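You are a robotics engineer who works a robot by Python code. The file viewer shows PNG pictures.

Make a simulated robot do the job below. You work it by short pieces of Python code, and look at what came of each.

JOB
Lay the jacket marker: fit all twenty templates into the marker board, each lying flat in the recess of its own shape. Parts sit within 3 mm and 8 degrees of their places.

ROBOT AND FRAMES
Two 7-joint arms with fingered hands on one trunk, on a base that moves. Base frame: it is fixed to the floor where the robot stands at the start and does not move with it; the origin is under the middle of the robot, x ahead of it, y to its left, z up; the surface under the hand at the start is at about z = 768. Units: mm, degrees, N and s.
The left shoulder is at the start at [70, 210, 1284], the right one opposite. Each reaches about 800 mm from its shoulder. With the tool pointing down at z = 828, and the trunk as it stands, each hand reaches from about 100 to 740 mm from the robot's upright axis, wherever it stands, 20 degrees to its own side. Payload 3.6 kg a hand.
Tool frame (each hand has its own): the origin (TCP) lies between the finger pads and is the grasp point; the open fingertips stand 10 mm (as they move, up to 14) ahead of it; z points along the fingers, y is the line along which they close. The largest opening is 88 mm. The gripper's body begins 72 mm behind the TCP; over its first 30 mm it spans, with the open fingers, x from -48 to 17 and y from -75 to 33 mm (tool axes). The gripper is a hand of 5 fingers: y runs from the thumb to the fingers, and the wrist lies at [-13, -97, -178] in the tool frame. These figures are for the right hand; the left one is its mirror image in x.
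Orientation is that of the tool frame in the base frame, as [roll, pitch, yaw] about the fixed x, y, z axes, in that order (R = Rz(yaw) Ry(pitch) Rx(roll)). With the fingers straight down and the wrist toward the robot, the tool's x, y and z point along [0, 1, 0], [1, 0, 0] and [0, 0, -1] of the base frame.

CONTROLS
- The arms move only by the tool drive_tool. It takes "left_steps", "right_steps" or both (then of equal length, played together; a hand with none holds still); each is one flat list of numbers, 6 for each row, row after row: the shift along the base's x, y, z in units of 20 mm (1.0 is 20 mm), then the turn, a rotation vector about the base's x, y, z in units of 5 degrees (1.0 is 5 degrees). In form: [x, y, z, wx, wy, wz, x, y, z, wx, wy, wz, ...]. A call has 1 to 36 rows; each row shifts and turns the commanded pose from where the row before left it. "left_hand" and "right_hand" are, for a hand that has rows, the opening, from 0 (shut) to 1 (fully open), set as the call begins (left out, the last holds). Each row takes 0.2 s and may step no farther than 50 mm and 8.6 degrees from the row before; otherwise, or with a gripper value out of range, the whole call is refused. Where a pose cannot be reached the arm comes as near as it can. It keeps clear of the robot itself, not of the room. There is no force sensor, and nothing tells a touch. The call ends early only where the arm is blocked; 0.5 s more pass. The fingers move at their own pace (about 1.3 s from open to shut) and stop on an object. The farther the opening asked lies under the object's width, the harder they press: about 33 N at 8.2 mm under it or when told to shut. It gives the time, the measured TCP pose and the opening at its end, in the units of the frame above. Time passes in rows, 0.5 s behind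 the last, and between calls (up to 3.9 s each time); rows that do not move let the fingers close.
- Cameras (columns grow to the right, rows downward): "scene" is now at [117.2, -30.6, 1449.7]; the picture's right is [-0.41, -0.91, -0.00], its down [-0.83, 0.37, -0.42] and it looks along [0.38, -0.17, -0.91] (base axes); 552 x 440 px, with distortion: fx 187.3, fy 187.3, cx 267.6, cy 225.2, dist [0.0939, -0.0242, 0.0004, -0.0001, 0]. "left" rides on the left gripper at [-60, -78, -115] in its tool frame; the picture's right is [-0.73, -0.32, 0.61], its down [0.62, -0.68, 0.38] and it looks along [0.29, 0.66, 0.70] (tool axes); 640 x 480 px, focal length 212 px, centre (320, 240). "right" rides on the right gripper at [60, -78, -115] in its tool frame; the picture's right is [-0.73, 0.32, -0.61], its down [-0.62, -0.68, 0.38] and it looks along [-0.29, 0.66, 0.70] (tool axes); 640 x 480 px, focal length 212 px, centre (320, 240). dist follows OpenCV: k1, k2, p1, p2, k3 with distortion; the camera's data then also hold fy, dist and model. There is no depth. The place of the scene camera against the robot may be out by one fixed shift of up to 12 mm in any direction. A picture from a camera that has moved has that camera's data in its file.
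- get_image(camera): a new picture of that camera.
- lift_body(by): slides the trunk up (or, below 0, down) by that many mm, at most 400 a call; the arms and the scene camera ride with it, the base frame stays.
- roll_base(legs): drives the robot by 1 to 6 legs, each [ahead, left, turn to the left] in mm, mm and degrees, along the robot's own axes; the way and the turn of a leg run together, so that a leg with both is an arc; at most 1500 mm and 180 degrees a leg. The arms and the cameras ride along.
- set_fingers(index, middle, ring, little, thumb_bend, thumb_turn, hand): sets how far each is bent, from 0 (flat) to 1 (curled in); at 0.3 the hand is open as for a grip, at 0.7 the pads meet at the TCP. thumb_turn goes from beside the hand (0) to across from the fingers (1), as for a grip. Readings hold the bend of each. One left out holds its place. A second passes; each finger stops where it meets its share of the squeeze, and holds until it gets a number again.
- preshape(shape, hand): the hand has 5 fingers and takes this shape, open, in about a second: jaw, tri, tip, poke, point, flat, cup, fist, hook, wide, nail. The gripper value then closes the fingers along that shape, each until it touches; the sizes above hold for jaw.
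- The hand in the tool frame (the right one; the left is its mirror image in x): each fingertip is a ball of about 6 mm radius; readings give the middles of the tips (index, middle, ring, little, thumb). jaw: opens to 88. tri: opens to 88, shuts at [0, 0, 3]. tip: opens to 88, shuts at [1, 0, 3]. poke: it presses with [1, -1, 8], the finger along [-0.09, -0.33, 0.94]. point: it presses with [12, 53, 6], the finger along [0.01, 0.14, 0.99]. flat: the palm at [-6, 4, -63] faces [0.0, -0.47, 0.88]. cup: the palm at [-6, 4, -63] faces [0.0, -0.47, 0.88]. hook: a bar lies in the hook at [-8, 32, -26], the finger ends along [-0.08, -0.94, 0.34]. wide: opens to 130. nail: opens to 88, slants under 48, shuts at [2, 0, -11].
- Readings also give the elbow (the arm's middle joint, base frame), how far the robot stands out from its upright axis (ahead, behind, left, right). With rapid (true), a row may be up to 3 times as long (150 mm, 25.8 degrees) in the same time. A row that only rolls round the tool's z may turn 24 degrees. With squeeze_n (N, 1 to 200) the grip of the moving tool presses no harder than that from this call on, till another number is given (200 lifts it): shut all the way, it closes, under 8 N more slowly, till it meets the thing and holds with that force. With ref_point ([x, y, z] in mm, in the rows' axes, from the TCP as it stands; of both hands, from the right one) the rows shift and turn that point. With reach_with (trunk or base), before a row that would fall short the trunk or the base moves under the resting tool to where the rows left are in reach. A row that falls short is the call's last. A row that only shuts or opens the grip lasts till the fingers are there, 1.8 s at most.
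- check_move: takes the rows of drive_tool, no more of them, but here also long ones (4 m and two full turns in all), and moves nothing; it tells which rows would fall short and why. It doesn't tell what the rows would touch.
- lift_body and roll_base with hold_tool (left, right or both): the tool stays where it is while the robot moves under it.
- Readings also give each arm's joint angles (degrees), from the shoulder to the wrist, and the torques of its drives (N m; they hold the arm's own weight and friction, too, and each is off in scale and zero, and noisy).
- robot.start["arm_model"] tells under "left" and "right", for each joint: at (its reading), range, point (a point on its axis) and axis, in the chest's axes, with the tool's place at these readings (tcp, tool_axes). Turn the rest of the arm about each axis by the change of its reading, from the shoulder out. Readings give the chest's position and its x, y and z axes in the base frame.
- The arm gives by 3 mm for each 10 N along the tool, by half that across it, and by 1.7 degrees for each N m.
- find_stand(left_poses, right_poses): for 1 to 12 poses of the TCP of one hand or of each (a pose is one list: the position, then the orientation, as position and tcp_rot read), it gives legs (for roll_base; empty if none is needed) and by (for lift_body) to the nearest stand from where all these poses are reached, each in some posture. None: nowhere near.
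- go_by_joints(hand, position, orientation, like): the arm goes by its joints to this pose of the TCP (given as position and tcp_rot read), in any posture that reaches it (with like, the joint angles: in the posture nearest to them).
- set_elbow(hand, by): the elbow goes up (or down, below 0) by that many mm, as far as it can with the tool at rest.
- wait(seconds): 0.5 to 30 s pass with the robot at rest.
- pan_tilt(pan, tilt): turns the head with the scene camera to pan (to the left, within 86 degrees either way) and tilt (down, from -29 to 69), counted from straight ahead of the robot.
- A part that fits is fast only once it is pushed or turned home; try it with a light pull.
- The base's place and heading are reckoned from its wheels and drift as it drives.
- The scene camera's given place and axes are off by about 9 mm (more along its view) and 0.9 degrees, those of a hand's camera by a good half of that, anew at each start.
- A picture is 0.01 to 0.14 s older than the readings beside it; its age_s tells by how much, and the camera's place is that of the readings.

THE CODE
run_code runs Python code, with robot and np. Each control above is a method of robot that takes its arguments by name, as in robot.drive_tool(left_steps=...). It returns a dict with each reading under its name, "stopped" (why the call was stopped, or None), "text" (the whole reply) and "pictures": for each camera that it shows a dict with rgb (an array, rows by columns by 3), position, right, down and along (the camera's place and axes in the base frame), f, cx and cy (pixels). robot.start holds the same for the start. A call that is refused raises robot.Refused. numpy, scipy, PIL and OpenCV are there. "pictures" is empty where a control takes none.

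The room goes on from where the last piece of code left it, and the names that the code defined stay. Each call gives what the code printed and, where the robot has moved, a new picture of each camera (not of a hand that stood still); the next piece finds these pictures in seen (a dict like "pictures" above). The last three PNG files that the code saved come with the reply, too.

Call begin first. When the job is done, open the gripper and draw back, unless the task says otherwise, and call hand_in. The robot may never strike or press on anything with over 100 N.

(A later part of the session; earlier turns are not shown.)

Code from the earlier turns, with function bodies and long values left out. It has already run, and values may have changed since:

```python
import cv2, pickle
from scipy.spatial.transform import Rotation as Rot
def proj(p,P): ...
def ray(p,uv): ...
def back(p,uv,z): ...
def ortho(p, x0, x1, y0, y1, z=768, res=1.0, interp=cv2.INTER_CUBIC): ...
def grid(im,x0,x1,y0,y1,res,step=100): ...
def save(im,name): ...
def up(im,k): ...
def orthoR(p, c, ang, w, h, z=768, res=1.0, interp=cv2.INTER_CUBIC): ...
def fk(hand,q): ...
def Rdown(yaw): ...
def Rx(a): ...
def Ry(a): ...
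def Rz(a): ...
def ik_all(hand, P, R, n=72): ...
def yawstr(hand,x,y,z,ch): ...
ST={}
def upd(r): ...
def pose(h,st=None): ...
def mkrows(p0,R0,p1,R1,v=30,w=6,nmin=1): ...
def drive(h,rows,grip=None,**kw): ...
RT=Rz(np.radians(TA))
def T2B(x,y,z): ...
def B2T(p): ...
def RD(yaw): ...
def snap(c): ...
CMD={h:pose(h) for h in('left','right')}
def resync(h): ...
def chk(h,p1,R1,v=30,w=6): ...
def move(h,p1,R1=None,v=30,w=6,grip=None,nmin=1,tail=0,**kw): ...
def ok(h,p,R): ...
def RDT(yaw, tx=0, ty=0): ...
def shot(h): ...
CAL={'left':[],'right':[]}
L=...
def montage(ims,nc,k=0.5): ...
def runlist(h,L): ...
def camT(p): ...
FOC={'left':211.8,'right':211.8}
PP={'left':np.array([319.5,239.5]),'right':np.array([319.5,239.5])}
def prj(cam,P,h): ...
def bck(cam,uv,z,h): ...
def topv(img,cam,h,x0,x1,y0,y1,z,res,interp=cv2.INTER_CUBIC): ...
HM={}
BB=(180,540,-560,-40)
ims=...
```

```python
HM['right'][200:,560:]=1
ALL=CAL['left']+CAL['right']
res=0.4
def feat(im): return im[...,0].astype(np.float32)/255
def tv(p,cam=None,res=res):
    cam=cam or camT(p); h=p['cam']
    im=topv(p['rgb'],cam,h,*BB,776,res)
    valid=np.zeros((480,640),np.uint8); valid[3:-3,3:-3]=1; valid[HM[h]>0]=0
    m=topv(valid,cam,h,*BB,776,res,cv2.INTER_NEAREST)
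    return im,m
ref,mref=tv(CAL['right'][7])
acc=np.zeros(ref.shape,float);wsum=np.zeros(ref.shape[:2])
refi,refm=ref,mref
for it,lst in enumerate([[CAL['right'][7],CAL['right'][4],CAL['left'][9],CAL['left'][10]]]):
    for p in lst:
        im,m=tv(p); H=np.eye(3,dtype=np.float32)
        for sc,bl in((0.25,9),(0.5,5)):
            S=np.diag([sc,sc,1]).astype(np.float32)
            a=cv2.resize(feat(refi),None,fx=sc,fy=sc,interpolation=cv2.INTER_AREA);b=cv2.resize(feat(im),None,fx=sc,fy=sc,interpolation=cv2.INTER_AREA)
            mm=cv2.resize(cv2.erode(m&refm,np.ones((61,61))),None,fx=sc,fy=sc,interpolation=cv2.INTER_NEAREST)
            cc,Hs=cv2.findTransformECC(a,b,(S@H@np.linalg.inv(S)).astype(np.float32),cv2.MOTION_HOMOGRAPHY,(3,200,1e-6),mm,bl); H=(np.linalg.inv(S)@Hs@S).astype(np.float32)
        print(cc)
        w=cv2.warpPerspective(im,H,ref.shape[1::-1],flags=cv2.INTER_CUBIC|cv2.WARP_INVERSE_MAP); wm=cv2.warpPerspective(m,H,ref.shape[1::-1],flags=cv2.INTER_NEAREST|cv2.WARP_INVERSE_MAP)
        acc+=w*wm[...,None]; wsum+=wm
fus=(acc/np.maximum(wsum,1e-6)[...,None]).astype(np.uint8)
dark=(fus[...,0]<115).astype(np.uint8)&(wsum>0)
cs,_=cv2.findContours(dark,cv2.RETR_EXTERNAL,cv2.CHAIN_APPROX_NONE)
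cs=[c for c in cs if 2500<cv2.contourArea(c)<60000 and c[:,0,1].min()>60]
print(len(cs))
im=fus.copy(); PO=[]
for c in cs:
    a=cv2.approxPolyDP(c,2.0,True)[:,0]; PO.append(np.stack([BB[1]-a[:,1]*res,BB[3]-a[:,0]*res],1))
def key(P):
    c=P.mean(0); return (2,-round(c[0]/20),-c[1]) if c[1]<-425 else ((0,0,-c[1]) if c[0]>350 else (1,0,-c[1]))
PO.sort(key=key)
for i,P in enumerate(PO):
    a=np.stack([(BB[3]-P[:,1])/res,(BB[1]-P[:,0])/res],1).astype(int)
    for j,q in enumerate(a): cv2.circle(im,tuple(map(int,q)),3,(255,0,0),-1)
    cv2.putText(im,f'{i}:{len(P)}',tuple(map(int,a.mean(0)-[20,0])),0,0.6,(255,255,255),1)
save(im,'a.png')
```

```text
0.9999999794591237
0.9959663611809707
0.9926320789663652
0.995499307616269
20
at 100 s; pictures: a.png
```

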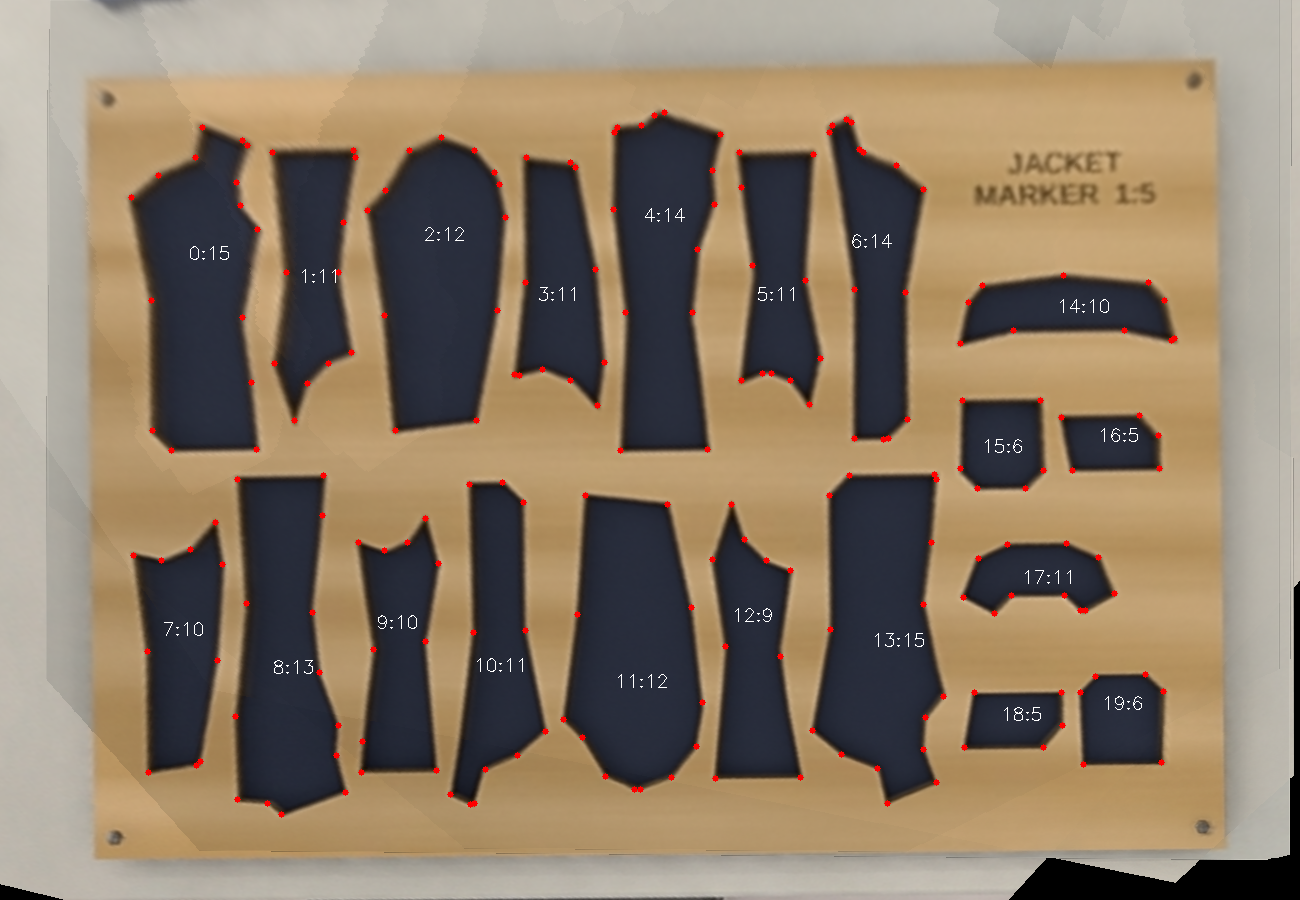

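```python
from scipy.ndimage import map_coordinates, gaussian_filter
from scipy.optimize import least_squares
import scipy.sparse as sp, scipy.sparse.linalg as spl
PX={0:[(202,127),(247,143),(236,182),(240,205),(258,229),(242,317),(251,382),(257,449),(171,450),(152,430),(151,300),(132,197),(158,175),(195,157)],
13:[(887,803),(936,782),(923,749),(925,717),(943,696),(923,604),(931,542),(936,475),(849,475),(829,495),(830,629),(813,730),(841,754),(877,768)],
1:[(272,152),(355,151),(338,272),(351,352),(328,363),(307,383),(294,420),(274,363),(286,272)],
12:[(715,778),(800,777),(780,656),(790,570),(766,560),(744,539),(731,504),(712,559),(725,646)],
2:[(441,137),(474,150),(497,178),(505,217),(497,310),(476,420),(395,430),(384,315),(367,210),(385,190),(409,150)],
11:[(637,790),(671,777),(696,746),(702,702),(691,607),(667,504),(585,495),(577,614),(563,719),(582,737),(605,776)],
3:[(526,157),(574,163),(595,269),(604,362),(597,405),(570,380),(542,369),(515,375),(525,282)],
7:[(148,772),(199,764),(217,660),(222,564),(215,522),(190,549),(161,560),(133,555),(147,651)],
4:[(615,128),(641,125),(659,112),(720,134),(712,170),(714,204),(697,249),(692,312),(708,449),(620,450),(625,312),(613,209)],
8:[(237,799),(267,803),(281,814),(345,792),(336,755),(338,725),(319,672),(312,612),(323,475),(237,479),(246,603),(235,716)],
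5:[(739,152),(813,154),(805,280),(820,358),(809,404),(790,380),(767,372),(741,380),(752,265)],
9:[(361,772),(436,770),(425,641),(438,563),(425,518),(407,542),(384,550),(358,542),(373,649)],
6:[(830,127),(849,119),(862,152),(896,165),(923,189),(905,292),(907,419),(887,439),(854,438),(854,289)],
10:[(450,794),(473,805),(485,769),(517,755),(545,731),(525,630),(523,502),(502,482),(469,484),(473,632)],
14:[(960,343),(968,302),(982,285),(1063,275),(1148,282),(1164,300),(1174,340),(1124,330),(1013,330)],
15:[(962,400),(1041,400),(1043,470),(1025,488),(977,488),(960,468)],
19:[(1083,764),(1162,763),(1163,691),(1145,674),(1095,676),(1080,692)],
16:[(1061,417),(1139,415),(1158,435),(1159,468),(1072,470)],
18:[(964,747),(1043,747),(1062,725),(1061,692),(974,692)],
17:[(964,597),(978,558),(1007,544),(1066,544),(1098,557),(1114,593),(1083,611),(1064,595),(1011,595),(994,613)]}
def area(P): return 0.5*np.sum(P[:,0]*np.roll(P[:,1],-1)-P[:,1]*np.roll(P[:,0],-1))
REC=[]
for i in range(20):
    a=np.array(PX[i],float); P=np.stack([BB[1]-a[:,1]*res,BB[3]-a[:,0]*res],1)
    REC.append(P if area(P)>0 else P[::-1].copy())
ZB=776.0
def samp(P,step=2.5,marg=1.0):
    I=[];T=[]
    for j in range(len(P)):
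        L=np.linalg.norm(P[(j+1)%len(P)]-P[j]); n=max(1,int((L-2*marg)/step))
        t=(marg+(np.arange(n)+0.5)/n*(L-2*marg))/L; I+=[j]*n; T+=list(t)
    I=np.array(I); return I,(I+1)%len(P),np.array(T)
def edge_geo(cam,h,A,Bv,T):
    # A,Bv 3D ends (CCW seen from above); returns uv, outward normal in picture, px distance to nearest corner
    Pm=A+(Bv-A)*T[:,None]; uv=prj(cam,Pm,h); d=(Bv-A)/np.linalg.norm(Bv-A,axis=1)[:,None]
    t=prj(cam,Pm+d*0.5,h)-uv; tl=np.linalg.norm(t,axis=1); t/=tl[:,None]; n=np.stack([-t[:,1],t[:,0]],1)
    o=prj(cam,Pm+np.stack([d[:,1],-d[:,0],0*d[:,0]],1)*0.5,h)-uv; sc=(o*n).sum(1); n*=np.sign(sc)[:,None]
    dc=np.minimum(T,1-T)*np.linalg.norm(Bv-A,axis=1)*tl*2
    return uv,n,dc,np.abs(sc)*2
def find_edge(G,uv,n,rng,sgn=1):
    ts=np.arange(-rng-1.5,rng+1.51,0.25); Q=uv[:,None,:]+ts[None,:,None]*n[:,None,:]
    pr=map_coordinates(G,[np.nan_to_num(Q[...,1],nan=-9),np.nan_to_num(Q[...,0],nan=-9)],order=1,mode='nearest')
    g=sgn*(pr[:,6:]-pr[:,:-6]); tg=ts[3:-3]
    k=(g*(1-0.3*(tg/(rng+0.75))**2)).argmax(1); ii=np.arange(len(k)); pk=g[ii,k]
    w=np.clip(g-0.6*pk[:,None],0,None)*(np.abs(tg[None]-tg[k][:,None])<=1.3)
    off=(w*tg).sum(1)/np.maximum(w.sum(1),1e-9)
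    return off,pk,(k>0)&(k<len(tg)-1)
def col(img,uv):
    uv=np.nan_to_num(uv,nan=-9); return np.stack([map_coordinates(img[...,c].astype(np.float32),[uv[:,1],uv[:,0]],order=1,mode='nearest') for c in range(3)],1)
def inimg(uv,mask=None,b=4):
    g=np.isfinite(uv).all(1); u=np.nan_to_num(uv,nan=-9); g&=(u[:,0]>b)&(u[:,0]<639-b)&(u[:,1]>b)&(u[:,1]<479-b)
    if mask is not None: g&=mask[np.clip(u[:,1].round().astype(int),0,479),np.clip(u[:,0].round().astype(int),0,639)]==0
    return g
def iswood(c): return (c[:,0]>110)&(c[:,0]-c[:,2]>35)&(c[:,1]>0.70*c[:,0])&(c[:,1]<0.9*c[:,0])&(c[:,2]>0.35*c[:,0])
def flatten(recs):
    V=np.vstack(recs); o=np.cumsum([0]+[len(P) for P in recs]); S=[samp(P) for P in recs]
    return V,o,np.concatenate([x[0]+o[i] for i,x in enumerate(S)]),np.concatenate([x[1]+o[i] for i,x in enumerate(S)]),np.concatenate([x[2] for x in S]),np.concatenate([[i]*len(x[0]) for i,x in enumerate(S)])
def z3(V,z): return np.c_[V,np.full(len(V),z)]
def board_obs(p,cam,V,I,J,T,rng,mask=None):
    h=p['cam']; uv,n,dc,sc=edge_geo(cam,h,z3(V[I],ZB),z3(V[J],ZB),T)
    g=inimg(uv,mask)&(dc>1.8)&(sc>0.35); idx=np.where(g)[0]; uv,n=uv[g],n[g]
    off,pk,okk=find_edge(p['rgb'][...,0].astype(np.float32),uv,n,rng); q=uv+n*off[:,None]
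    g=okk&(pk>45)&iswood(col(p['rgb'],q+2*n))&(col(p['rgb'],q-2*n)[:,0]<110)&inimg(q,mask)
    return idx[g],q[g],n[g]
def pert(cam,d): return cam[0]@Rot.from_rotvec(d[:3]).as_matrix(), cam[1]+d[3:6]
def jac_cam(cam,P,h):
    d=(P-cam[1])@cam[0]; z=d[:,2]; f=FOC[h]
    Jd=np.zeros((len(P),2,3)); Jd[:,0,0]=f/z;Jd[:,1,1]=f/z;Jd[:,0,2]=-f*d[:,0]/z**2;Jd[:,1,2]=-f*d[:,1]/z**2
    return d,Jd
BIAS={'left':0.,'right':0.}
def fit_cam(p,cam,F,mask=None,rngs=(12,8,5,3,2,2),sp_=8,sr=1.5):
    V,o,I,J,T,K=F; h=p['cam']; cam0=cam
    for rng in rngs:
        idx,q,n=board_obs(p,cam,V,I,J,T,rng,mask)
        if len(idx)<30: return cam,0,9
        P=z3(V[I[idx]]+(V[J[idx]]-V[I[idx]])*T[idx,None],ZB)
        for it in range(4):
            r=((prj(cam,P,h)-q)*n).sum(1)+BIAS[h]; d,Jd=jac_cam(cam,P,h); a=np.einsum('ni,nij->nj',n,Jd)
            Jm=np.c_[np.cross(a,d),-a@cam[0].T]; c=max(0.3,rng*0.2); w=1/(1+(r/c)**2)
            r0=np.r_[Rot.from_matrix(cam0[0].T@cam[0]).as_rotvec(),cam[1]-cam0[1]]; W0=np.r_[[1/np.radians(sr)**2]*3,[1/sp_**2]*3]*c*c*10
            dx=-np.linalg.solve(Jm.T@(Jm*w[:,None])+np.diag(W0),Jm.T@(w*r)+W0*r0); cam=pert(cam,dx)
    return cam,len(idx),1.48*np.median(np.abs(r))
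F=flatten(REC)
# coarse start from the reference view, then per view
for p in ALL:
    p['c0']=camT(p); best=None
    for dx,dy in [(0,0),(5,0),(-5,0),(0,6),(0,-6),(0,12)]:
        c,n,e=fit_cam(p,(p['c0'][0],p['c0'][1]+[dx,dy,0]),F,HM[p['cam']],sp_=15)
        if best is None or n/(e+0.3)>best[1]/(best[2]+0.3): best=(c,n,e)
    p['c'],p['n'],e=best
    print(p['cam'],p['n'],round(e,2),(p['c'][1]-p['c0'][1]).round(1),np.degrees(Rot.from_matrix(p['c0'][0].T@p['c'][0]).as_rotvec()).round(2))
```

```text
left 743 0.53 [ 14.7   0.4 -13.3] [ 0.31  0.61 -0.21]
left 1057 0.47 [ 16.5  -1.5 -11.7] [ 0.39  0.49 -0.27]
left 987 0.58 [ 15.4  -5.3 -10.6] [ 0.54  0.33 -0.3 ]
left 1000 0.36 [ 16.2 -10.1  -9.5] [ 0.48  0.16 -0.19]
left 1135 0.25 [ 16.2 -12.8 -10. ] [ 0.53  0.21 -0.08]
left 1466 0.36 [ 19.5  -7.5 -12.4] [ 0.54  0.25 -0.18]
left 661 0.24 [ 13.4 -20.5 -10.8] [0.36 0.07 0.06]
left 711 0.29 [  6.3 -22.4 -11.5] [ 0.54  0.2  -0.02]
left 1020 0.24 [ 10.3 -15.2 -14.7] [ 0.49 -0.02 -0.05]
left 1367 0.22 [ 10.1  -2.5 -17.2] [ 0.76  0.25 -0.26]
left 1358 0.33 [  8.9   0.5 -17. ] [ 0.43  0.38 -0.15]
left 944 0.61 [  8.7  -1.7 -14.6] [ 0.19  0.78 -0.27]
left 310 0.83 [  9.4   2.8 -11.7] [-0.01  0.46 -0.03]
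left 913 0.69 [ 16.9  -0.1 -10.5] [ 0.31  0.38 -0.13]
left 1038 0.69 [16.4 -4.5 -9.5] [ 0.5   0.21 -0.13]
left 384 0.65 [ 14.6  -1.7 -12.8] [ 0.05  1.05 -0.22]
left 0 9 [0. 0. 0.] [0. 0. 0.]
left 0 9 [0. 0. 0.] [0. 0. 0.]
left 0 9 [0. 0. 0.] [0. 0. 0.]
left 0 9 [0. 0. 0.] [0. 0. 0.]
left 0 9 [0. 0. 0.] [0. 0. 0.]
left 230 0.15 [ 15.7 -25.1 -10.1] [0.04 0.04 0.08]
left 624 0.22 [ 12.8 -22.5 -12.2] [ 0.3   0.11 -0.03]
left 315 0.4 [ 17.1 -16.5 -18.1] [ 0.56  0.02 -0.2 ]
right 224 0.59 [2.  5.1 0.2] [ 0.29 -0.85 -0.01]
right 86 0.64 [-5.3  3.3 -5.6] [ 1.16 -0.35  0.66]
right 692 0.56 [-2.1  1.9  1.2] [ 0.26 -0.57 -0.03]
right 772 0.57 [0.4 3.4 0.7] [ 0.14 -0.35 -0.14]
right 1402 0.26 [-0.2  2.1  1.4] [ 0.36  0.01 -0.05]
right 841 0.18 [ 1.2 -0.7  2.3] [0.32 0.2  0.18]
right 1123 0.2 [ 1.7 -4.6  1.3] [0.28 0.01 0.1 ]
right 1412 0.21 [0.3 0.3 0.1] [-0.06 -0.01 -0.02]
right 1302 0.37 [ 0.  -2.7  1.1] [0.13 0.13 0.03]
right 1028 0.48 [-0.7 -5.2  1.1] [ 0.09 -0.12 -0.  ]
right 817 0.68 [-0.6  2.2  0.1] [-0.08  0.33 -0.1 ]
right 1203 0.46 [-2.2  4.1  2. ] [ 0.11  0.32 -0.14]
right 851 0.22 [ 2.1 -4.6  1.7] [ 0.45 -0.02  0.07]
right 1054 0.19 [ 2.7 -3.6  0.8] [ 0.18 -0.13  0.13]
right 618 0.77 [1.6 7.  1.9] [ 0.23  0.12 -0.07]
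right 36 0.28 [ 2.4  9.4 -0.6] [ 0.07 -0.18 -0.05]
right 642 0.35 [ 1.2  8.2 -0.1] [ 0.26 -0.12 -0.12]
at 100 s; pictures: none, as the robot has not moved
```

```python
def bundle(views,REC,rngs=(4,3,2,2),free_int=True):
    REC=[P.copy() for P in REC]
    for rng in rngs:
        V,o,I,J,T,K=flatten(REC); V=V.copy(); nv=len(V); V0=V.copy()
        obs=[board_obs(p,p['c'],V,I,J,T,rng,HM[p['cam']]) for p in views]
        N=2*nv+6*len(views)+8
        for it in range(4):
            rows=[];cols=[];vals=[];rs=[];r0=0
            for k,(p,(idx,q,n)) in enumerate(zip(views,obs)):
                h=p['cam'];cam=p['c'];t=T[idx]
                P=z3(V[I[idx]]+(V[J[idx]]-V[I[idx]])*t[:,None],ZB)
                r=((prj(cam,P,h)-q)*n).sum(1)+BIAS[h]; d,Jd=jac_cam(cam,P,h); a=np.einsum('ni,nij->nj',n,Jd); aw=a@cam[0].T
                hb=2*nv+6*len(views)+(0 if h=='left' else 4); m=len(r)
                Jm=np.c_[np.cross(a,d),-aw,aw[:,:2]*(1-t)[:,None],aw[:,:2]*t[:,None],(d[:,:2]/d[:,2:]*n).sum(1),n,np.ones(m)]
                C=np.c_[np.tile(2*nv+6*k+np.arange(6),(m,1)),2*I[idx],2*I[idx]+1,2*J[idx],2*J[idx]+1,np.tile(hb+np.arange(4),(m,1))]
                rows.append(np.repeat(r0+np.arange(m),14));cols.append(C.ravel());vals.append(Jm.ravel());rs.append(r);r0+=m; p['e']=1.48*np.median(np.abs(r)); p['n']=m
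            A=sp.csr_matrix((np.concatenate(vals),(np.concatenate(rows),np.concatenate(cols))),shape=(r0,N)); r=np.concatenate(rs)
            w=1/(1+(r/max(0.3,0.15*rng))**2); H=(A.T@sp.diags(w)@A).toarray()
            D=np.r_[np.full(2*nv,0.02),np.tile([10,10,10,1e-3,1e-3,1e-3],len(views)),np.tile([1e-3 if free_int else 1e9]*3+[1e-3],2)]
            dx=-np.linalg.solve(H+np.diag(D),A.T@(w*r))
            V+=dx[:2*nv].reshape(-1,2)
            for k,p in enumerate(views): p['c']=pert(p['c'],dx[2*nv+6*k:2*nv+6*k+6])
            for j,h in enumerate(('left','right')):
                e=dx[N-8+4*j:N-4+4*j] if j==0 else dx[N-4:]; FOC[h]+=e[0]; PP[h]=PP[h]+e[1:3]; BIAS[h]+=e[3]
        REC=[V[o[i]:o[i+1]].copy() for i in range(len(REC))]
        print(rng,len(r),1.48*np.median(np.abs(r)),FOC,PP,BIAS)
    return REC
views=[p for p in ALL if p['n']>200]
REC1=bundle(views,REC,rngs=(5,4,3,2,2))
print([round(p['e'],2) for p in views])
```

```text
5 30352 0.0979328104694046 {'left': np.float64(211.84944452554785), 'right': np.float64(211.58145681269065)} {'left': array([319.58537725, 239.57923622]), 'right': array([319.24684886, 239.69593725])} {'left': np.float64(-0.29694644921051677), 'right': np.float64(-0.32639108744873957)}
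4 31050 0.09909873254820802 {'left': np.float64(211.7476426517634), 'right': np.float64(211.58068585369438)} {'left': array([319.6512717 , 239.63080178]), 'right': array([319.25885867, 239.68755791])} {'left': np.float64(-0.29573895236677594), 'right': np.float64(-0.3248858395911736)}
3 31114 0.09944853001462628 {'left': np.float64(211.74697220066778), 'right': np.float64(211.57540135204556)} {'left': array([319.65104726, 239.63132013]), 'right': array([319.25372691, 239.69535651])} {'left': np.float64(-0.29589013901429295), 'right': np.float64(-0.3247909931016354)}
2 31067 0.0986342416340221 {'left': np.float64(211.7496571204848), 'right': np.float64(211.5405833445891)} {'left': array([319.65176459, 239.63001176]), 'right': array([319.23852477, 239.71107299])} {'left': np.float64(-0.29667249334517637), 'right': np.float64(-0.32512510028678604)}
2 31066 0.09857143242207485 {'left': np.float64(211.7632618003431), 'right': np.float64(211.55750906959634)} {'left': array([319.64207605, 239.62470484]), 'right': array([319.24788247, 239.70530714])} {'left': np.float64(-0.29659270731180276), 'right': np.float64(-0.32504954378518547)}
[np.float64(0.1), np.float64(0.09), np.float64(0.11), np.float64(0.11), np.float64(0.11), np.float64(0.12), np.float64(0.11), np.float64(0.1), np.float64(0.11), np.float64(0.08), np.float64(0.09), np.float64(0.1), np.float64(0.12), np.float64(0.11), np.float64(0.1), np.float64(0.1), np.float64(0.11), np.float64(0.12), np.float64(0.12), np.float64(0.08), np.float64(0.11), np.float64(0.09), np.float64(0.1), np.float64(0.09), np.float64(0.09), np.float64(0.08), np.float64(0.1), np.float64(0.11), np.float64(0.11), np.float64(0.09), np.float64(0.09), np.float64(0.09), np.float64(0.1), np.float64(0.08)]
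at 100 s; pictures: none, as the robot has not moved
```

```python
FOC={'left':211.8,'right':211.8}; PP={'left':np.array([319.5,239.5]),'right':np.array([319.5,239.5])}
REC1=bundle(views,REC1,rngs=(2,2),free_int=False)
def toT(P,R): return RT.T@P,RT.T@R
NOM={}
for h in CAL:
    Rs=[];ts=[]
    for p in CAL[h]:
        P,R=toT(*pose(h,p['st'])); c=camT(p); Rs.append(R.T@c[0]); ts.append(R.T@(c[1]-P))
    NOM[h]=(Rot.from_matrix(Rs).mean().as_matrix(),np.mean(ts,0)); print(h,NOM[h][1].round(2),np.std(ts,0).round(2))
def toolsrc(p,src):
    h=p['cam']
    if src=='tcp': return toT(*pose(h,p['st']))
    if src=='cmd': return toT(*p['cmd'])
    if src=='cam':
        c=camT(p); R=c[0]@NOM[h][0].T; return c[1]-R@NOM[h][1],R
    if src=='fk':
        st=p['st']; P,R=fk(h,st[h+'_joint angles']); C=np.array(st['chest axes']).T; U,_,V=np.linalg.svd(C); C=U@V
        return toT(C@P+np.array(st['chest position']),C@R)
C0=np.array([350,-300,ZB])
def he_res(x,src,full=False):
    G=Rot.from_rotvec(x[:3]).as_matrix(); out=[]
    for p in views:
        j=0 if p['cam']=='left' else 1; e=x[7+6*j:13+6*j]; P,R=toolsrc(p,src)
        if src in('cmd',): P=P+x[19+3*j:22+3*j]
        Rc=G@p['c'][0]; C=G@(p['c'][1]-C0)*(1+x[6])+C0+x[3:6]
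        Rt=Rc@(NOM[p['cam']][0]@Rot.from_rotvec(e[:3]).as_matrix()).T; Pt=C-Rt@(NOM[p['cam']][1]+e[3:])
        out.append(np.r_[Pt-P,np.degrees(Rot.from_matrix(Rt@R.T).as_rotvec())])
    out=np.array(out)
    return out if full else np.r_[(out*[1,1,1,6,6,6]).ravel(),x[19:]*0.3]
HE={}
for src in('tcp','cam','cmd','fk'):
    sol=least_squares(he_res,np.zeros(25),args=(src,),x_scale=np.r_[[.01]*3,[1]*3,.01,[.01]*3,[1]*3,[.01]*3,[1]*3,[1]*6]); x=sol.x; HE[src]=x
    print(src,'rms',he_res(x,src,True).std(0).round(2)); print('  G',np.degrees(x[:3]).round(2),x[3:6].round(2),round(x[6],4),'L',np.degrees(x[7:10]).round(2),x[10:13].round(2),'R',np.degrees(x[13:16]).round(2),x[16:19].round(2),x[19:].round(1))
```

```text
2 31050 0.09758245624086168 {'left': np.float64(211.80000001338303), 'right': np.float64(211.80000000335625)} {'left': array([319.50000001, 239.50000001]), 'right': array([319.5       , 239.50000001])} {'left': np.float64(-0.29491847780251845), 'right': np.float64(-0.323965997636777)}
2 31056 0.09857195207709445 {'left': np.float64(211.80000002671247), 'right': np.float64(211.80000000763525)} {'left': array([319.50000002, 239.50000003]), 'right': array([319.5       , 239.50000002])} {'left': np.float64(-0.2958478793636415), 'right': np.float64(-0.32415129113284485)}
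left [ -59.65  -77.88 -113.6 ] [0.77 0.87 1.05]
right [  59.12  -77.93 -115.31] [0.69 0.93 0.77]
tcp rms [0.49 0.47 0.58 0.08 0.07 0.05]
  G [-0.    0.04 -0.02] [-4.19  4.28 -4.36] 0.0306 L [ 0.27  0.16 -0.03] [5.07 8.78 7.97] R [0.45 0.04 0.18] [ 3.92 -6.76 -2.59] [0. 0. 0. 0. 0. 0.]
cam rms [0.66 0.54 0.61 0.06 0.07 0.05]
  G [ 0.    0.02 -0.06] [-3.89  3.65 -5.4 ] 0.0306 L [0.31 0.17 0.03] [4.97 9.4  8.89] R [0.44 0.06 0.21] [ 3.36 -6.92 -1.57] [0. 0. 0. 0. 0. 0.]
cmd rms [1.14 1.14 1.21 0.13 0.13 0.11]
  G [ 0.02 -0.03  0.  ] [-5.97  3.5  -2.59] 0.0318 L [ 0.1  -0.02  0.03] [3.59 8.39 4.64] R [0.52 0.15 0.14] [ 4.81 -8.16 -2.53] [ 1.2 -0.  -1.4 -1.2  0.   1.4]
Traceback (most recent call last):
  File "code18", line 33, in <module>
    sol=least_squares(he_res,np.zeros(25),args=(src,),x_scale=np.r_[[.01]*3,[1]*3,.01,[.01]*3,[1]*3,[.01]*3,[1]*3,[1]*6]); x=sol.x; HE[src]=x
  File "code18", line 24, in he_res
    j=0 if p['cam']=='left' else 1; e=x[7+6*j:13+6*j]; P,R=toolsrc(p,src)
                                                           ~~~~~~~^^^^^^^
  File "code18", line 18, in toolsrc
    st=p['st']; P,R=fk(h,st[h+'_joint angles']); C=np.array(st['chest axes']).T; U,_,V=np.linalg.svd(C); C=U@V
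                ^^^
ValueError: too many values to unpack (expected 2)
at 100 s; pictures: none, as the robot has not moved
```

```python
def he_res2(x):
    a=he_res(x,'tcp',True); b=he_res(x,'cam',True); m=0.6*a+0.4*b
    return np.r_[(m*[2.2,2.2,2.2,18,18,18]).ravel(),x[19:]]
sol=least_squares(he_res2,HE['tcp']); x=sol.x; cov=np.linalg.inv(sol.jac.T@sol.jac); sd=np.sqrt(np.diag(cov))
print((0.6*he_res(x,'tcp',True)+0.4*he_res(x,'cam',True)).std(0).round(2))
print(x[3:6].round(2),sd[3:6].round(2),x[6],sd[6]); print(x[10:13].round(2),sd[10:13].round(2),x[16:19].round(2),sd[16:19].round(2),np.degrees(x[:3]))
G=Rz(x[2]); sc=1+x[6]
def tf(P): return ((P-C0)*sc)@G.T+C0+x[3:6]
REC=[tf(z3(P,776.))[:,:2] for P in REC1]; ZB=776+x[5]
for p in views: p['c']=(G@p['c'][0],tf(p['c'][1]))
X={h:(NOM[h][0]@Rot.from_rotvec(x[7+6*j:10+6*j]).as_matrix(),NOM[h][1]+x[10+6*j:13+6*j]) for j,h in enumerate(('left','right'))}
print(ZB,X)
def tool_meas(p):
    a=toolsrc(p,'tcp');b=toolsrc(p,'cam')
    return 0.6*a[0]+0.4*b[0],Rot.from_matrix([a[1],b[1]]).mean().as_matrix()
def cam_of(h,P,R): return R@X[h][0],P+R@X[h][1]
def tool_of(h,c): R=c[0]@X[h][0].T; return c[1]-R@X[h][1],R
F=flatten(REC)
for p in ALL:
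    if p['n']<=200: p['c']=cam_of(p['cam'],*tool_meas(p))
def fuse(vs,BB,z,res,pw=4):
    acc=0;ws=0
    Xg,Yg=np.meshgrid(BB[1]-np.arange(int((BB[1]-BB[0])/res))*res,BB[3]-np.arange(int((BB[3]-BB[2])/res))*res,indexing='ij')
    for p in vs:
        h=p['cam'];cam=p['c']; im=topv(p['rgb'],cam,h,*BB,z,res).astype(np.float32)
        valid=np.zeros((480,640),np.uint8); valid[3:-3,3:-3]=1; valid[HM[h]>0]=0
        m=topv(valid,cam,h,*BB,z,res,cv2.INTER_NEAREST)
        dz=cam[1][2]-z; d=np.sqrt((Xg-cam[1][0])**2+(Yg-cam[1][1])**2+dz**2); w=m*(dz/d*200/d*dz/d)**pw
        acc=acc+im*w[...,None]; ws=ws+w
    return (acc/np.maximum(ws,1e-20)[...,None]).clip(0,255).astype(np.uint8)
BB=(170,530,-550,-40); res=0.4
im=fuse(views,BB,ZB,res)
for P in REC:
    a=np.stack([(BB[3]-P[:,1])/res,(BB[1]-P[:,0])/res],1); cv2.polylines(im,[(a*16).round().astype(np.int32)],True,(255,0,0),1,cv2.LINE_AA,4)
save(im,'a.png')
save(fuse(CAL['left'],(150,880,-450,400),ZB-3,0.7,pw=8),'b.png')
```

```text
[0.39 0.35 0.41 0.06 0.06 0.04]
[-4.07  4.02 -4.78] [0.15 0.15 0.56] 0.030602103234961972 0.0004339534593590696
[5.04 9.03 8.36] [0.17 0.18 0.56] [ 3.71 -6.83 -2.19] [0.18 0.19 0.57] [-0.00495033  0.02745654 -0.04067336]
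771.2171016622818 {'left': (array([[-0.72691764,  0.62482415,  0.28493074],
       [-0.32406085, -0.67791763,  0.65985775],
       [ 0.60545463,  0.38732734,  0.69527133]]), array([ -54.60713574,  -68.8539145 , -105.23907838])), 'right': (array([[-0.72771093, -0.62356014, -0.28567387],
       [ 0.32052871, -0.67740037,  0.66211033],
       [-0.60638119,  0.39025825,  0.69282058]]), array([  62.83136793,  -84.75358442, -117.49822824]))}
at 100 s; pictures: a.png, b.png
```

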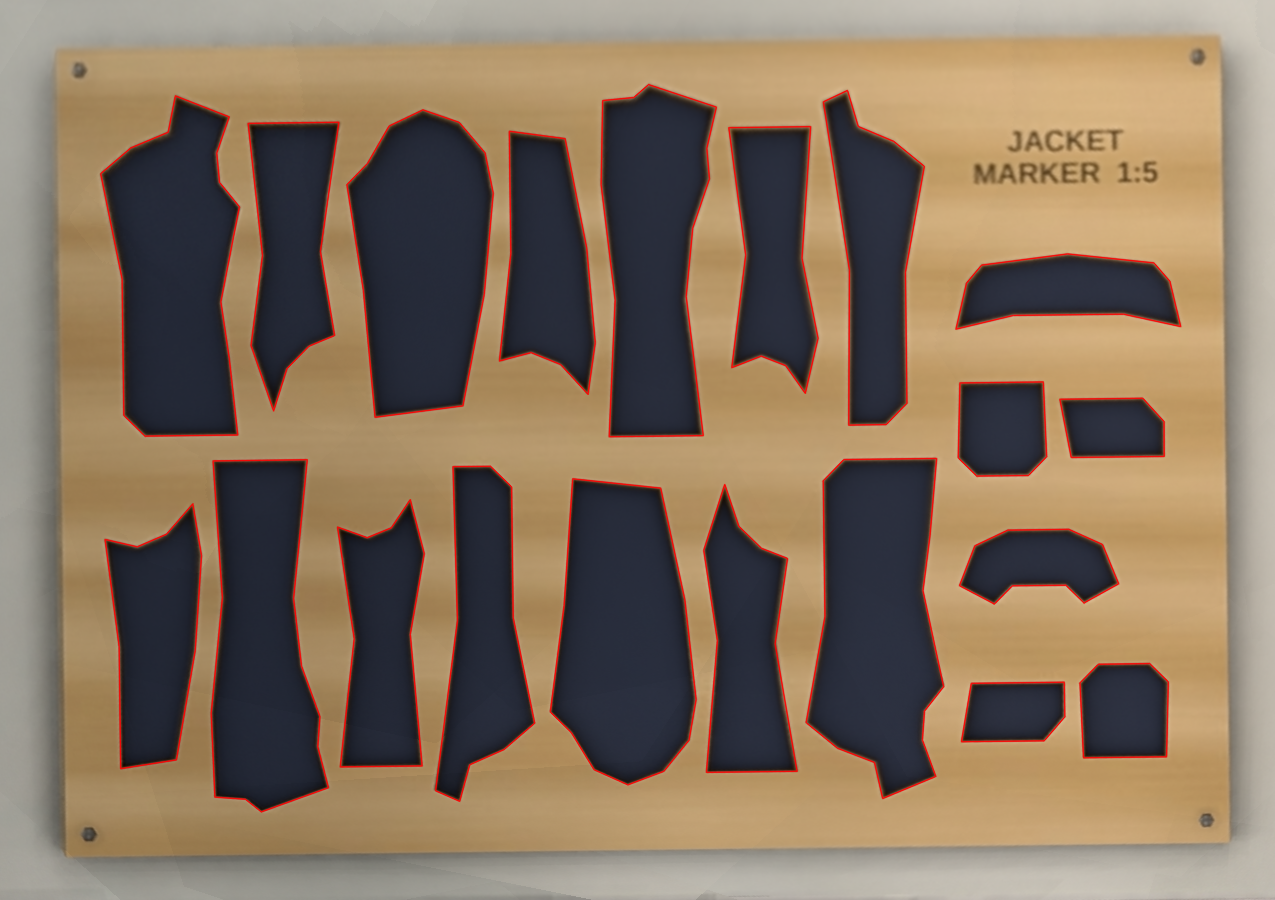

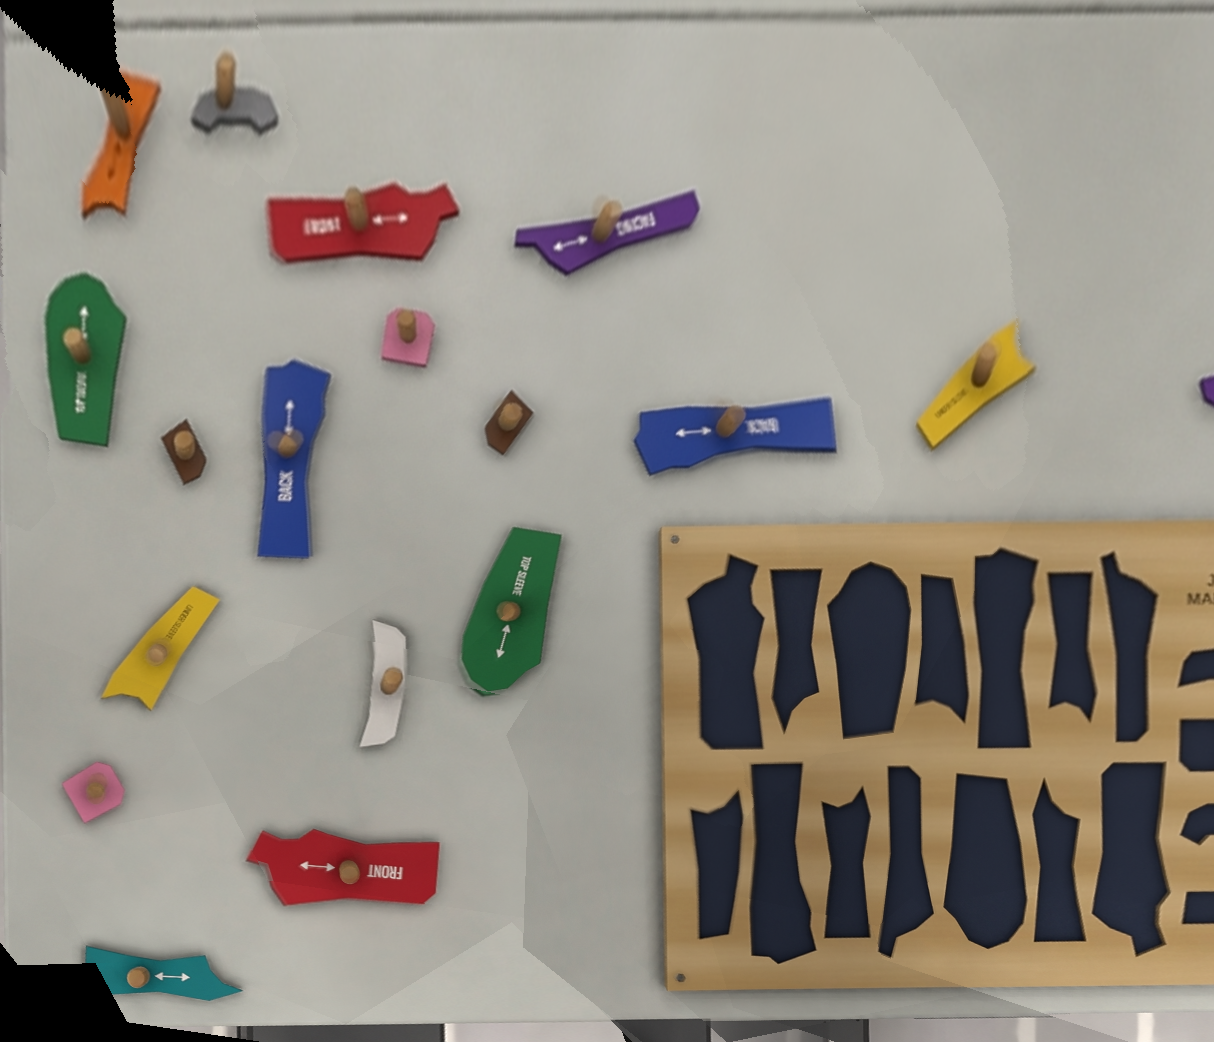

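```python
def offset(P,c):
    d=np.roll(P,-1,0)-P; d/=np.linalg.norm(d,axis=1)[:,None]; n=np.stack([d[:,1],-d[:,0]],1); m=np.roll(n,1,0)
    return P+c*(n+m)/(1+(n*m).sum(1))[:,None]
def centroid(P):
    Q=np.roll(P,-1,0); cr=P[:,0]*Q[:,1]-Q[:,0]*P[:,1]; return ((P+Q)*cr[:,None]).sum(0)/(3*cr.sum())
CEN=[centroid(offset(P,-1.5)) for P in REC]
PARTS={'orangeL':(778,316,(5,9)),'grey':(804,235,(17,)),'redF':(722,149,(0,13)),'purpleL':(718,-20,(6,10)),'greenF':(631,340,(2,11)),'pinkF':(644,114,(15,19)),
'brown1':(564,271,(16,18)),'blueL':(561,197,(4,8)),'brown2':(584,44,(16,18)),'blueM':(578,-111,(4,8)),'yellowM':(610,-286,(3,7)),'greenN':(452,43,(2,11)),'yellowL':(425,288,(3,7)),
'white':(402,130,(14,)),'pinkN':(326,334,(15,19)),'redN':(272,155,(0,13)),'tealL':(197,291,(1,12)),'purpleR':(615,-495,(6,10)),'tealR':(570,-665,(1,12)),'orangeR':(350,-650,(5,9))}
def R2(a): a=np.radians(a); return np.array([[np.cos(a),-np.sin(a)],[np.sin(a),np.cos(a)]])
def bestviews(x,y,vs,k=3):
    out=[]
    for p in vs:
        c=p['c']; pts=np.array([[x+a,y+b,766] for a,b in[(0,0),(45,0),(-45,0),(0,45),(0,-45)]]); uv=prj(c,pts,p['cam']); g=inimg(uv,HM[p['cam']])
        d=np.linalg.norm(c[1]-pts[0]); dz=c[1][2]-766
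        out.append(g[0]*g.mean()**3*dz*dz/d**3)
    return [vs[i] for i in np.argsort(out)[::-1][:k] if out[i]>0]
INIT={}; ims=[]
for nm,(x,y,cand) in PARTS.items():
    W=100; bb=(x-W,x+W,y-W,y+W); im=fuse(bestviews(x,y,ALL,3),bb,767,1.0,pw=6); f=im.astype(float)
    bg=np.median(f.reshape(-1,3),0); m=(np.linalg.norm(f-bg,axis=2)>(38 if nm in('white',) else 60))&(f.sum(2)>10)
    if nm=='white': m&=f.sum(2)>bg.sum()
    m=cv2.morphologyEx(m.astype(np.uint8),cv2.MORPH_CLOSE,np.ones((5,5))).astype(np.float32)*2-1
    res_=[]
    for k in cand:
        best=(-1e9,)
        for a in range(0,360,2):
            Q=(offset(REC[k],-1.5)-CEN[k])@R2(a).T; t=np.zeros((161,161),np.float32); o=np.zeros((161,161),np.uint8); i_=np.zeros((161,161),np.uint8)
            pp=(np.stack([80-Q[:,1],80-Q[:,0]],1)*16).round().astype(np.int32); cv2.fillPoly(i_,[pp],1,8,4); o=cv2.dilate(i_,np.ones((9,9)))
            t=(2.*i_-o).astype(np.float32); sc_=cv2.matchTemplate(m,t,cv2.TM_CCORR)/np.abs(t).sum(); j=np.unravel_index(sc_.argmax(),sc_.shape)
            if sc_[j]>best[0]: best=(float(sc_[j]),k,x+W-(j[0]+80),y+W-(j[1]+80),a)
        res_.append(best)
    b=max(res_); INIT[nm]=b[1:]; print(nm,[(r[1],round(r[0],3),r[4]) for r in res_],b[2:4])
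    Q=(offset(REC[b[1]],-1.5)-CEN[b[1]])@R2(b[4]).T+b[2:4]; im=up(im,1.25)
    cv2.polylines(im,[(np.stack([y+W-Q[:,1],x+W-Q[:,0]],1)*1.25*16).round().astype(np.int32)],True,(0,255,255),1,cv2.LINE_AA,4); cv2.putText(im,f'{nm} {b[1]}',(3,14),0,0.5,(0,0,0),1); ims.append(im)
save(montage(ims,5,1),'a.png')
```

```text
orangeL [(5, 0.619, 342), (9, 0.605, 164)] (np.int64(779), np.int64(308))
grey [(17, 0.579, 334)] (np.int64(808), np.int64(231))
redF [(0, 0.678, 96), (13, 0.73, 94)] (np.int64(726), np.int64(150))
purpleL [(6, 0.679, 278), (10, 0.623, 288)] (np.int64(720), np.int64(-25))
greenF [(2, 0.79, 6), (11, 0.811, 176)] (np.int64(632), np.int64(343))
pinkF [(15, 0.781, 172), (19, 0.781, 352)] (np.int64(644), np.int64(114))
brown1 [(16, 0.678, 290), (18, 0.668, 288)] (np.int64(564), np.int64(272))
blueL [(4, 0.732, 180), (8, 0.743, 348)] (np.int64(552), np.int64(193))
brown2 [(16, 0.629, 54), (18, 0.628, 32)] (np.int64(579), np.int64(43))
blueM [(4, 0.726, 270), (8, 0.733, 88)] (np.int64(581), np.int64(-119))
yellowM [(3, 0.677, 300), (7, 0.686, 144)] (np.int64(612), np.int64(-281))
greenN [(2, 0.789, 164), (11, 0.767, 340)] (np.int64(447), np.int64(45))
yellowL [(3, 0.702, 132), (7, 0.676, 334)] (np.int64(425), np.int64(293))
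white [(14, 0.347, 264)] (np.int64(400), np.int64(130))
pinkN [(15, 0.669, 38), (19, 0.669, 218)] (np.int64(324), np.int64(337))
redN [(0, 0.761, 84), (13, 0.752, 94)] (np.int64(276), np.int64(156))
tealL [(1, 0.662, 88), (12, 0.619, 258)] (np.int64(202), np.int64(292))
purpleR [(6, 0.601, 284), (10, 0.655, 292)] (np.int64(622), np.int64(-506))
tealR [(1, 0.593, 24), (12, 0.605, 26)] (np.int64(563), np.int64(-679))
orangeR [(5, 0.601, 208), (9, 0.605, 210)] (np.int64(331), np.int64(-664))
at 100 s; pictures: a.png
```

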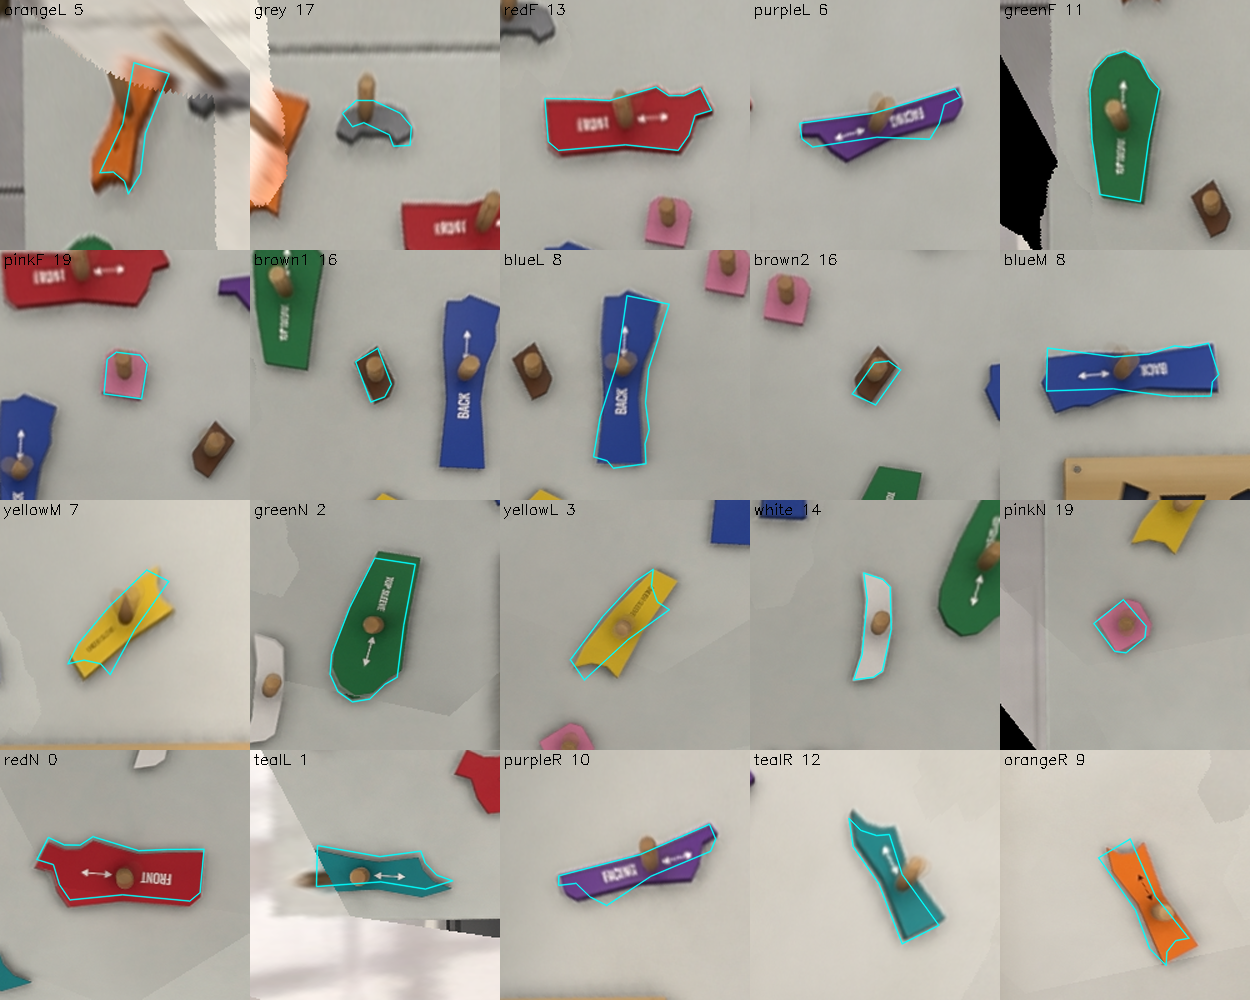

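```python
def cls(nm): return nm.rstrip('LRFNM12')
def cmask(im,c):
    f=im.astype(float); R,G_,B_=f[...,0],f[...,1],f[...,2]; mx=f.max(-1); mn=f.min(-1); bg=np.median(f.reshape(-1,3),0)
    if c=='white': return (f.sum(-1)>bg.sum()+25)&(R>=G_+2)|((mx-mn)/(mx+1)>0.3)&(R>G_)
    if c=='grey': return (mx<0.75*bg.max())&(mx>10)&((mx-mn)<25)
    return (mx-mn)/(mx+1)>0.27
def coarse(im,c,cand,x,y,W,angs=range(0,360,2),res=1.0):
    m=cv2.morphologyEx(cmask(im,c).astype(np.uint8),cv2.MORPH_CLOSE,np.ones((5,5))).astype(np.float32)*2-1; res_=[]
    for k in cand:
        best=(-1e9,)
        for a in angs:
            Q=(offset(REC[k],-0.8)-CEN[k])@R2(a).T; i_=np.zeros((161,161),np.uint8)
            pp=(np.stack([80-Q[:,1],80-Q[:,0]],1)*16).round().astype(np.int32); cv2.fillPoly(i_,[pp],1,8,4); o=cv2.dilate(i_,np.ones((11,11)))
            t=(1.6*i_-0.6*o).astype(np.float32); sc_=cv2.matchTemplate(m,t,cv2.TM_CCORR)/np.abs(t).sum(); j=np.unravel_index(sc_.argmax(),sc_.shape)
            if sc_[j]>best[0]: best=(float(sc_[j]),k,float(x+W-(j[0]+80)),float(y+W-(j[1]+80)),float(a))
        res_.append(best)
    return res_
INIT={}; ims=[]
for nm,(x,y,cand) in PARTS.items():
    W=100; bb=(x-W,x+W,y-W,y+W); im=fuse(bestviews(x,y,CAL['left'] if y>-200 else CAL['right'],1),bb,764,1.0,pw=6)
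    res_=coarse(im,cls(nm),cand,x,y,W)
    b=max(res_); INIT[nm]=b[1:]; print(nm,[(r[1],round(r[0],3),r[4]) for r in res_],b[2:4])
    Q=(offset(REC[b[1]],-1)-CEN[b[1]])@R2(b[4]).T+b[2:4]; im=up(im,1.25)
    cv2.polylines(im,[(np.stack([y+W-Q[:,1],x+W-Q[:,0]],1)*1.25*16).round().astype(np.int32)],True,(0,255,255),1,cv2.LINE_AA,4); cv2.putText(im,f'{nm} {b[1]}',(3,14),0,0.5,(0,0,0),1); ims.append(im)
save(montage(ims,5,1),'a.png')
```

```text
orangeL [(5, 0.69, 156.0), (9, 0.689, 162.0)] (777.0, 323.0)
grey [(17, 0.728, 2.0)] (806.0, 236.0)
redF [(0, 0.759, 86.0), (13, 0.894, 94.0)] (727.0, 150.0)
purpleL [(6, 0.657, 108.0), (10, 0.814, 286.0)] (721.0, -27.0)
greenF [(2, 0.841, 2.0), (11, 0.895, 178.0)] (632.0, 343.0)
pinkF [(15, 0.959, 168.0), (19, 0.959, 348.0)] (646.0, 115.0)
brown1 [(16, 0.941, 298.0), (18, 0.837, 114.0)] (565.0, 271.0)
blueL [(4, 0.907, 356.0), (8, 0.816, 174.0)] (563.0, 198.0)
brown2 [(16, 0.822, 234.0), (18, 0.925, 236.0)] (585.0, 45.0)
blueM [(4, 0.832, 96.0), (8, 0.911, 274.0)] (580.0, -112.0)
yellowM [(3, 0.815, 132.0), (7, 0.756, 314.0)] (614.0, -283.0)
greenN [(2, 0.913, 162.0), (11, 0.859, 340.0)] (452.0, 43.0)
yellowL [(3, 0.794, 320.0), (7, 0.941, 144.0)] (427.0, 287.0)
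white [(14, 0.727, 264.0)] (401.0, 130.0)
pinkN [(15, 0.977, 120.0), (19, 0.977, 300.0)] (328.0, 334.0)
redN [(0, 0.957, 84.0), (13, 0.756, 266.0)] (272.0, 156.0)
tealL [(1, 0.779, 86.0), (12, 0.66, 86.0)] (197.0, 293.0)
purpleR [(6, 0.778, 284.0), (10, 0.594, 102.0)] (623.0, -507.0)
tealR [(1, 0.776, 208.0), (12, 0.907, 26.0)] (570.0, -683.0)
orangeR [(5, 0.814, 208.0), (9, 0.785, 210.0)] (331.0, -669.0)
at 100 s; pictures: a.png
```

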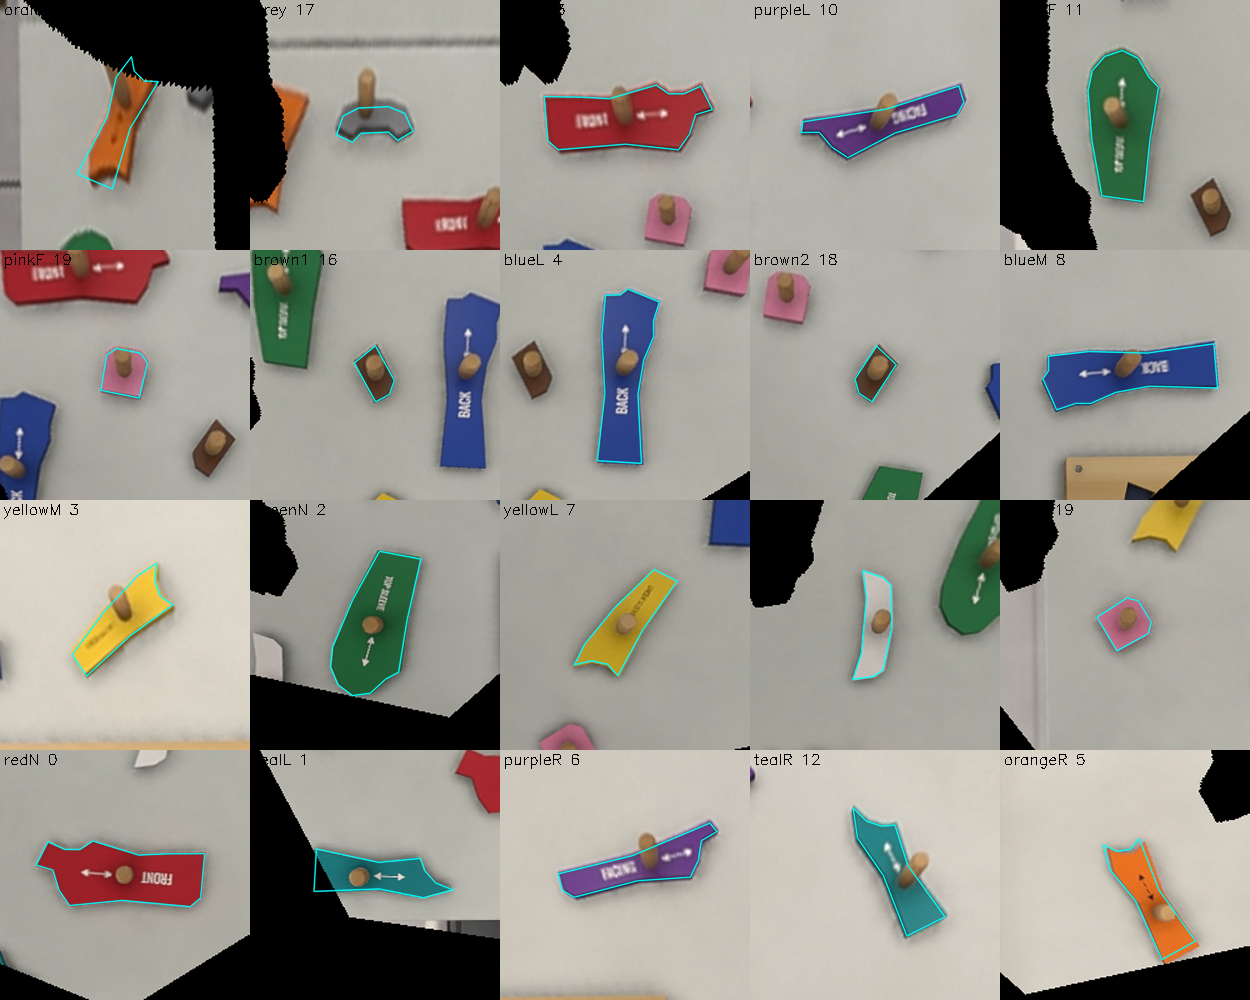

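```python
INIT['orangeL']=(9,778.,316.,162.); INIT['pinkN']=(15,328.,334.,120.)
GEO=dict(c=1.0,th=4.0,zt=760.,kr=7.,kh=20.)
CH={'red':(0,1,0),'orange':(0,0,1),'yellow':(0,0,1),'green':(1,0,0),'blue':(1,0,0),'teal':(1,0,0),'purple':(0,1,0),'pink':(0,1,0),'brown':(.3,.4,.3),'grey':(.33,.33,.33),'white':(-.4,-.2,-.4)}
KNOB={k:np.zeros(2) for k in range(20)}
def knob_mask(cam,h,k,R,t,grow=2.0):
    a=np.linspace(0,2*np.pi,16,endpoint=False); r=GEO['kr']+grow
    c=np.stack([KNOB[k][0]+r*np.cos(a),KNOB[k][1]+r*np.sin(a)],1)
    uv=prj(cam,np.vstack([z3(c,GEO['th']),z3(c,GEO['th']+GEO['kh']+grow)])@R.T+t,h); m=np.zeros((480,640),np.uint8)
    if np.isfinite(uv).all() and np.abs(uv).max()<5000: cv2.fillConvexPoly(m,cv2.convexHull(uv.round().astype(np.int32)),1)
    return m
def part_pts(k,I,J,T,top,c,th):
    Q=offset(REC[k],-c)-CEN[k]; z=np.where(top,th,0.); return np.c_[Q[I],z],np.c_[Q[J],z]
def part_obs(p,cam,k,cl,R,t,rng,mask,step=1.5,minpk=18):
    h=p['cam']; Q=offset(REC[k],-GEO['c'])-CEN[k]; I,J,T=samp(Q,step,0.5)
    d=Q[J]-Q[I]; cl_=R.T@(cam[1]-t); top=(d[:,1]*(cl_[0]-Q[I,0])-d[:,0]*(cl_[1]-Q[I,1]))<0
    A,Bv=part_pts(k,I,J,T,top,GEO['c'],GEO['th'])
    uv,n,dc,sc=edge_geo(cam,h,A@R.T+t,Bv@R.T+t,T); m=knob_mask(cam,h,k,R,t)
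    if mask is not None: m=m|mask
    # drop samples hidden by the plate itself
    body=np.zeros((1920,2560),np.uint8) if 0 else None
    Ut=prj(cam,z3(Q,GEO['th'])@R.T+t,h); Ub=prj(cam,z3(Q,0)@R.T+t,h)
    g=inimg(uv,m)&(dc>1.5)&(sc>0.25)
    if np.isfinite(Ut).all() and np.isfinite(Ub).all():
        from matplotlib.path import Path
        o=np.nan_to_num(uv+1.5*n); g&=~Path(Ut).contains_points(o)&~Path(Ub).contains_points(o)
    idx=np.where(g)[0]; uv,n=uv[g],n[g]
    if len(idx)==0: return None
    off,pk,okk=find_edge(p['rgb'].astype(np.float32)@np.array(CH[cl],np.float32),uv,n,rng); q=uv+n*off[:,None]
    g=okk&(pk>(8 if cl=='white' else minpk))&inimg(q,m); idx=idx[g]
    return dict(I=I[idx],J=J[idx],T=T[idx],top=top[idx],q=q[g],n=n[g],ntot=len(g))
try:
    import matplotlib; print('mpl ok')
except Exception as e: print(e)
```

```text
No module named 'matplotlib'
at 100 s; pictures: none, as the robot has not moved
```

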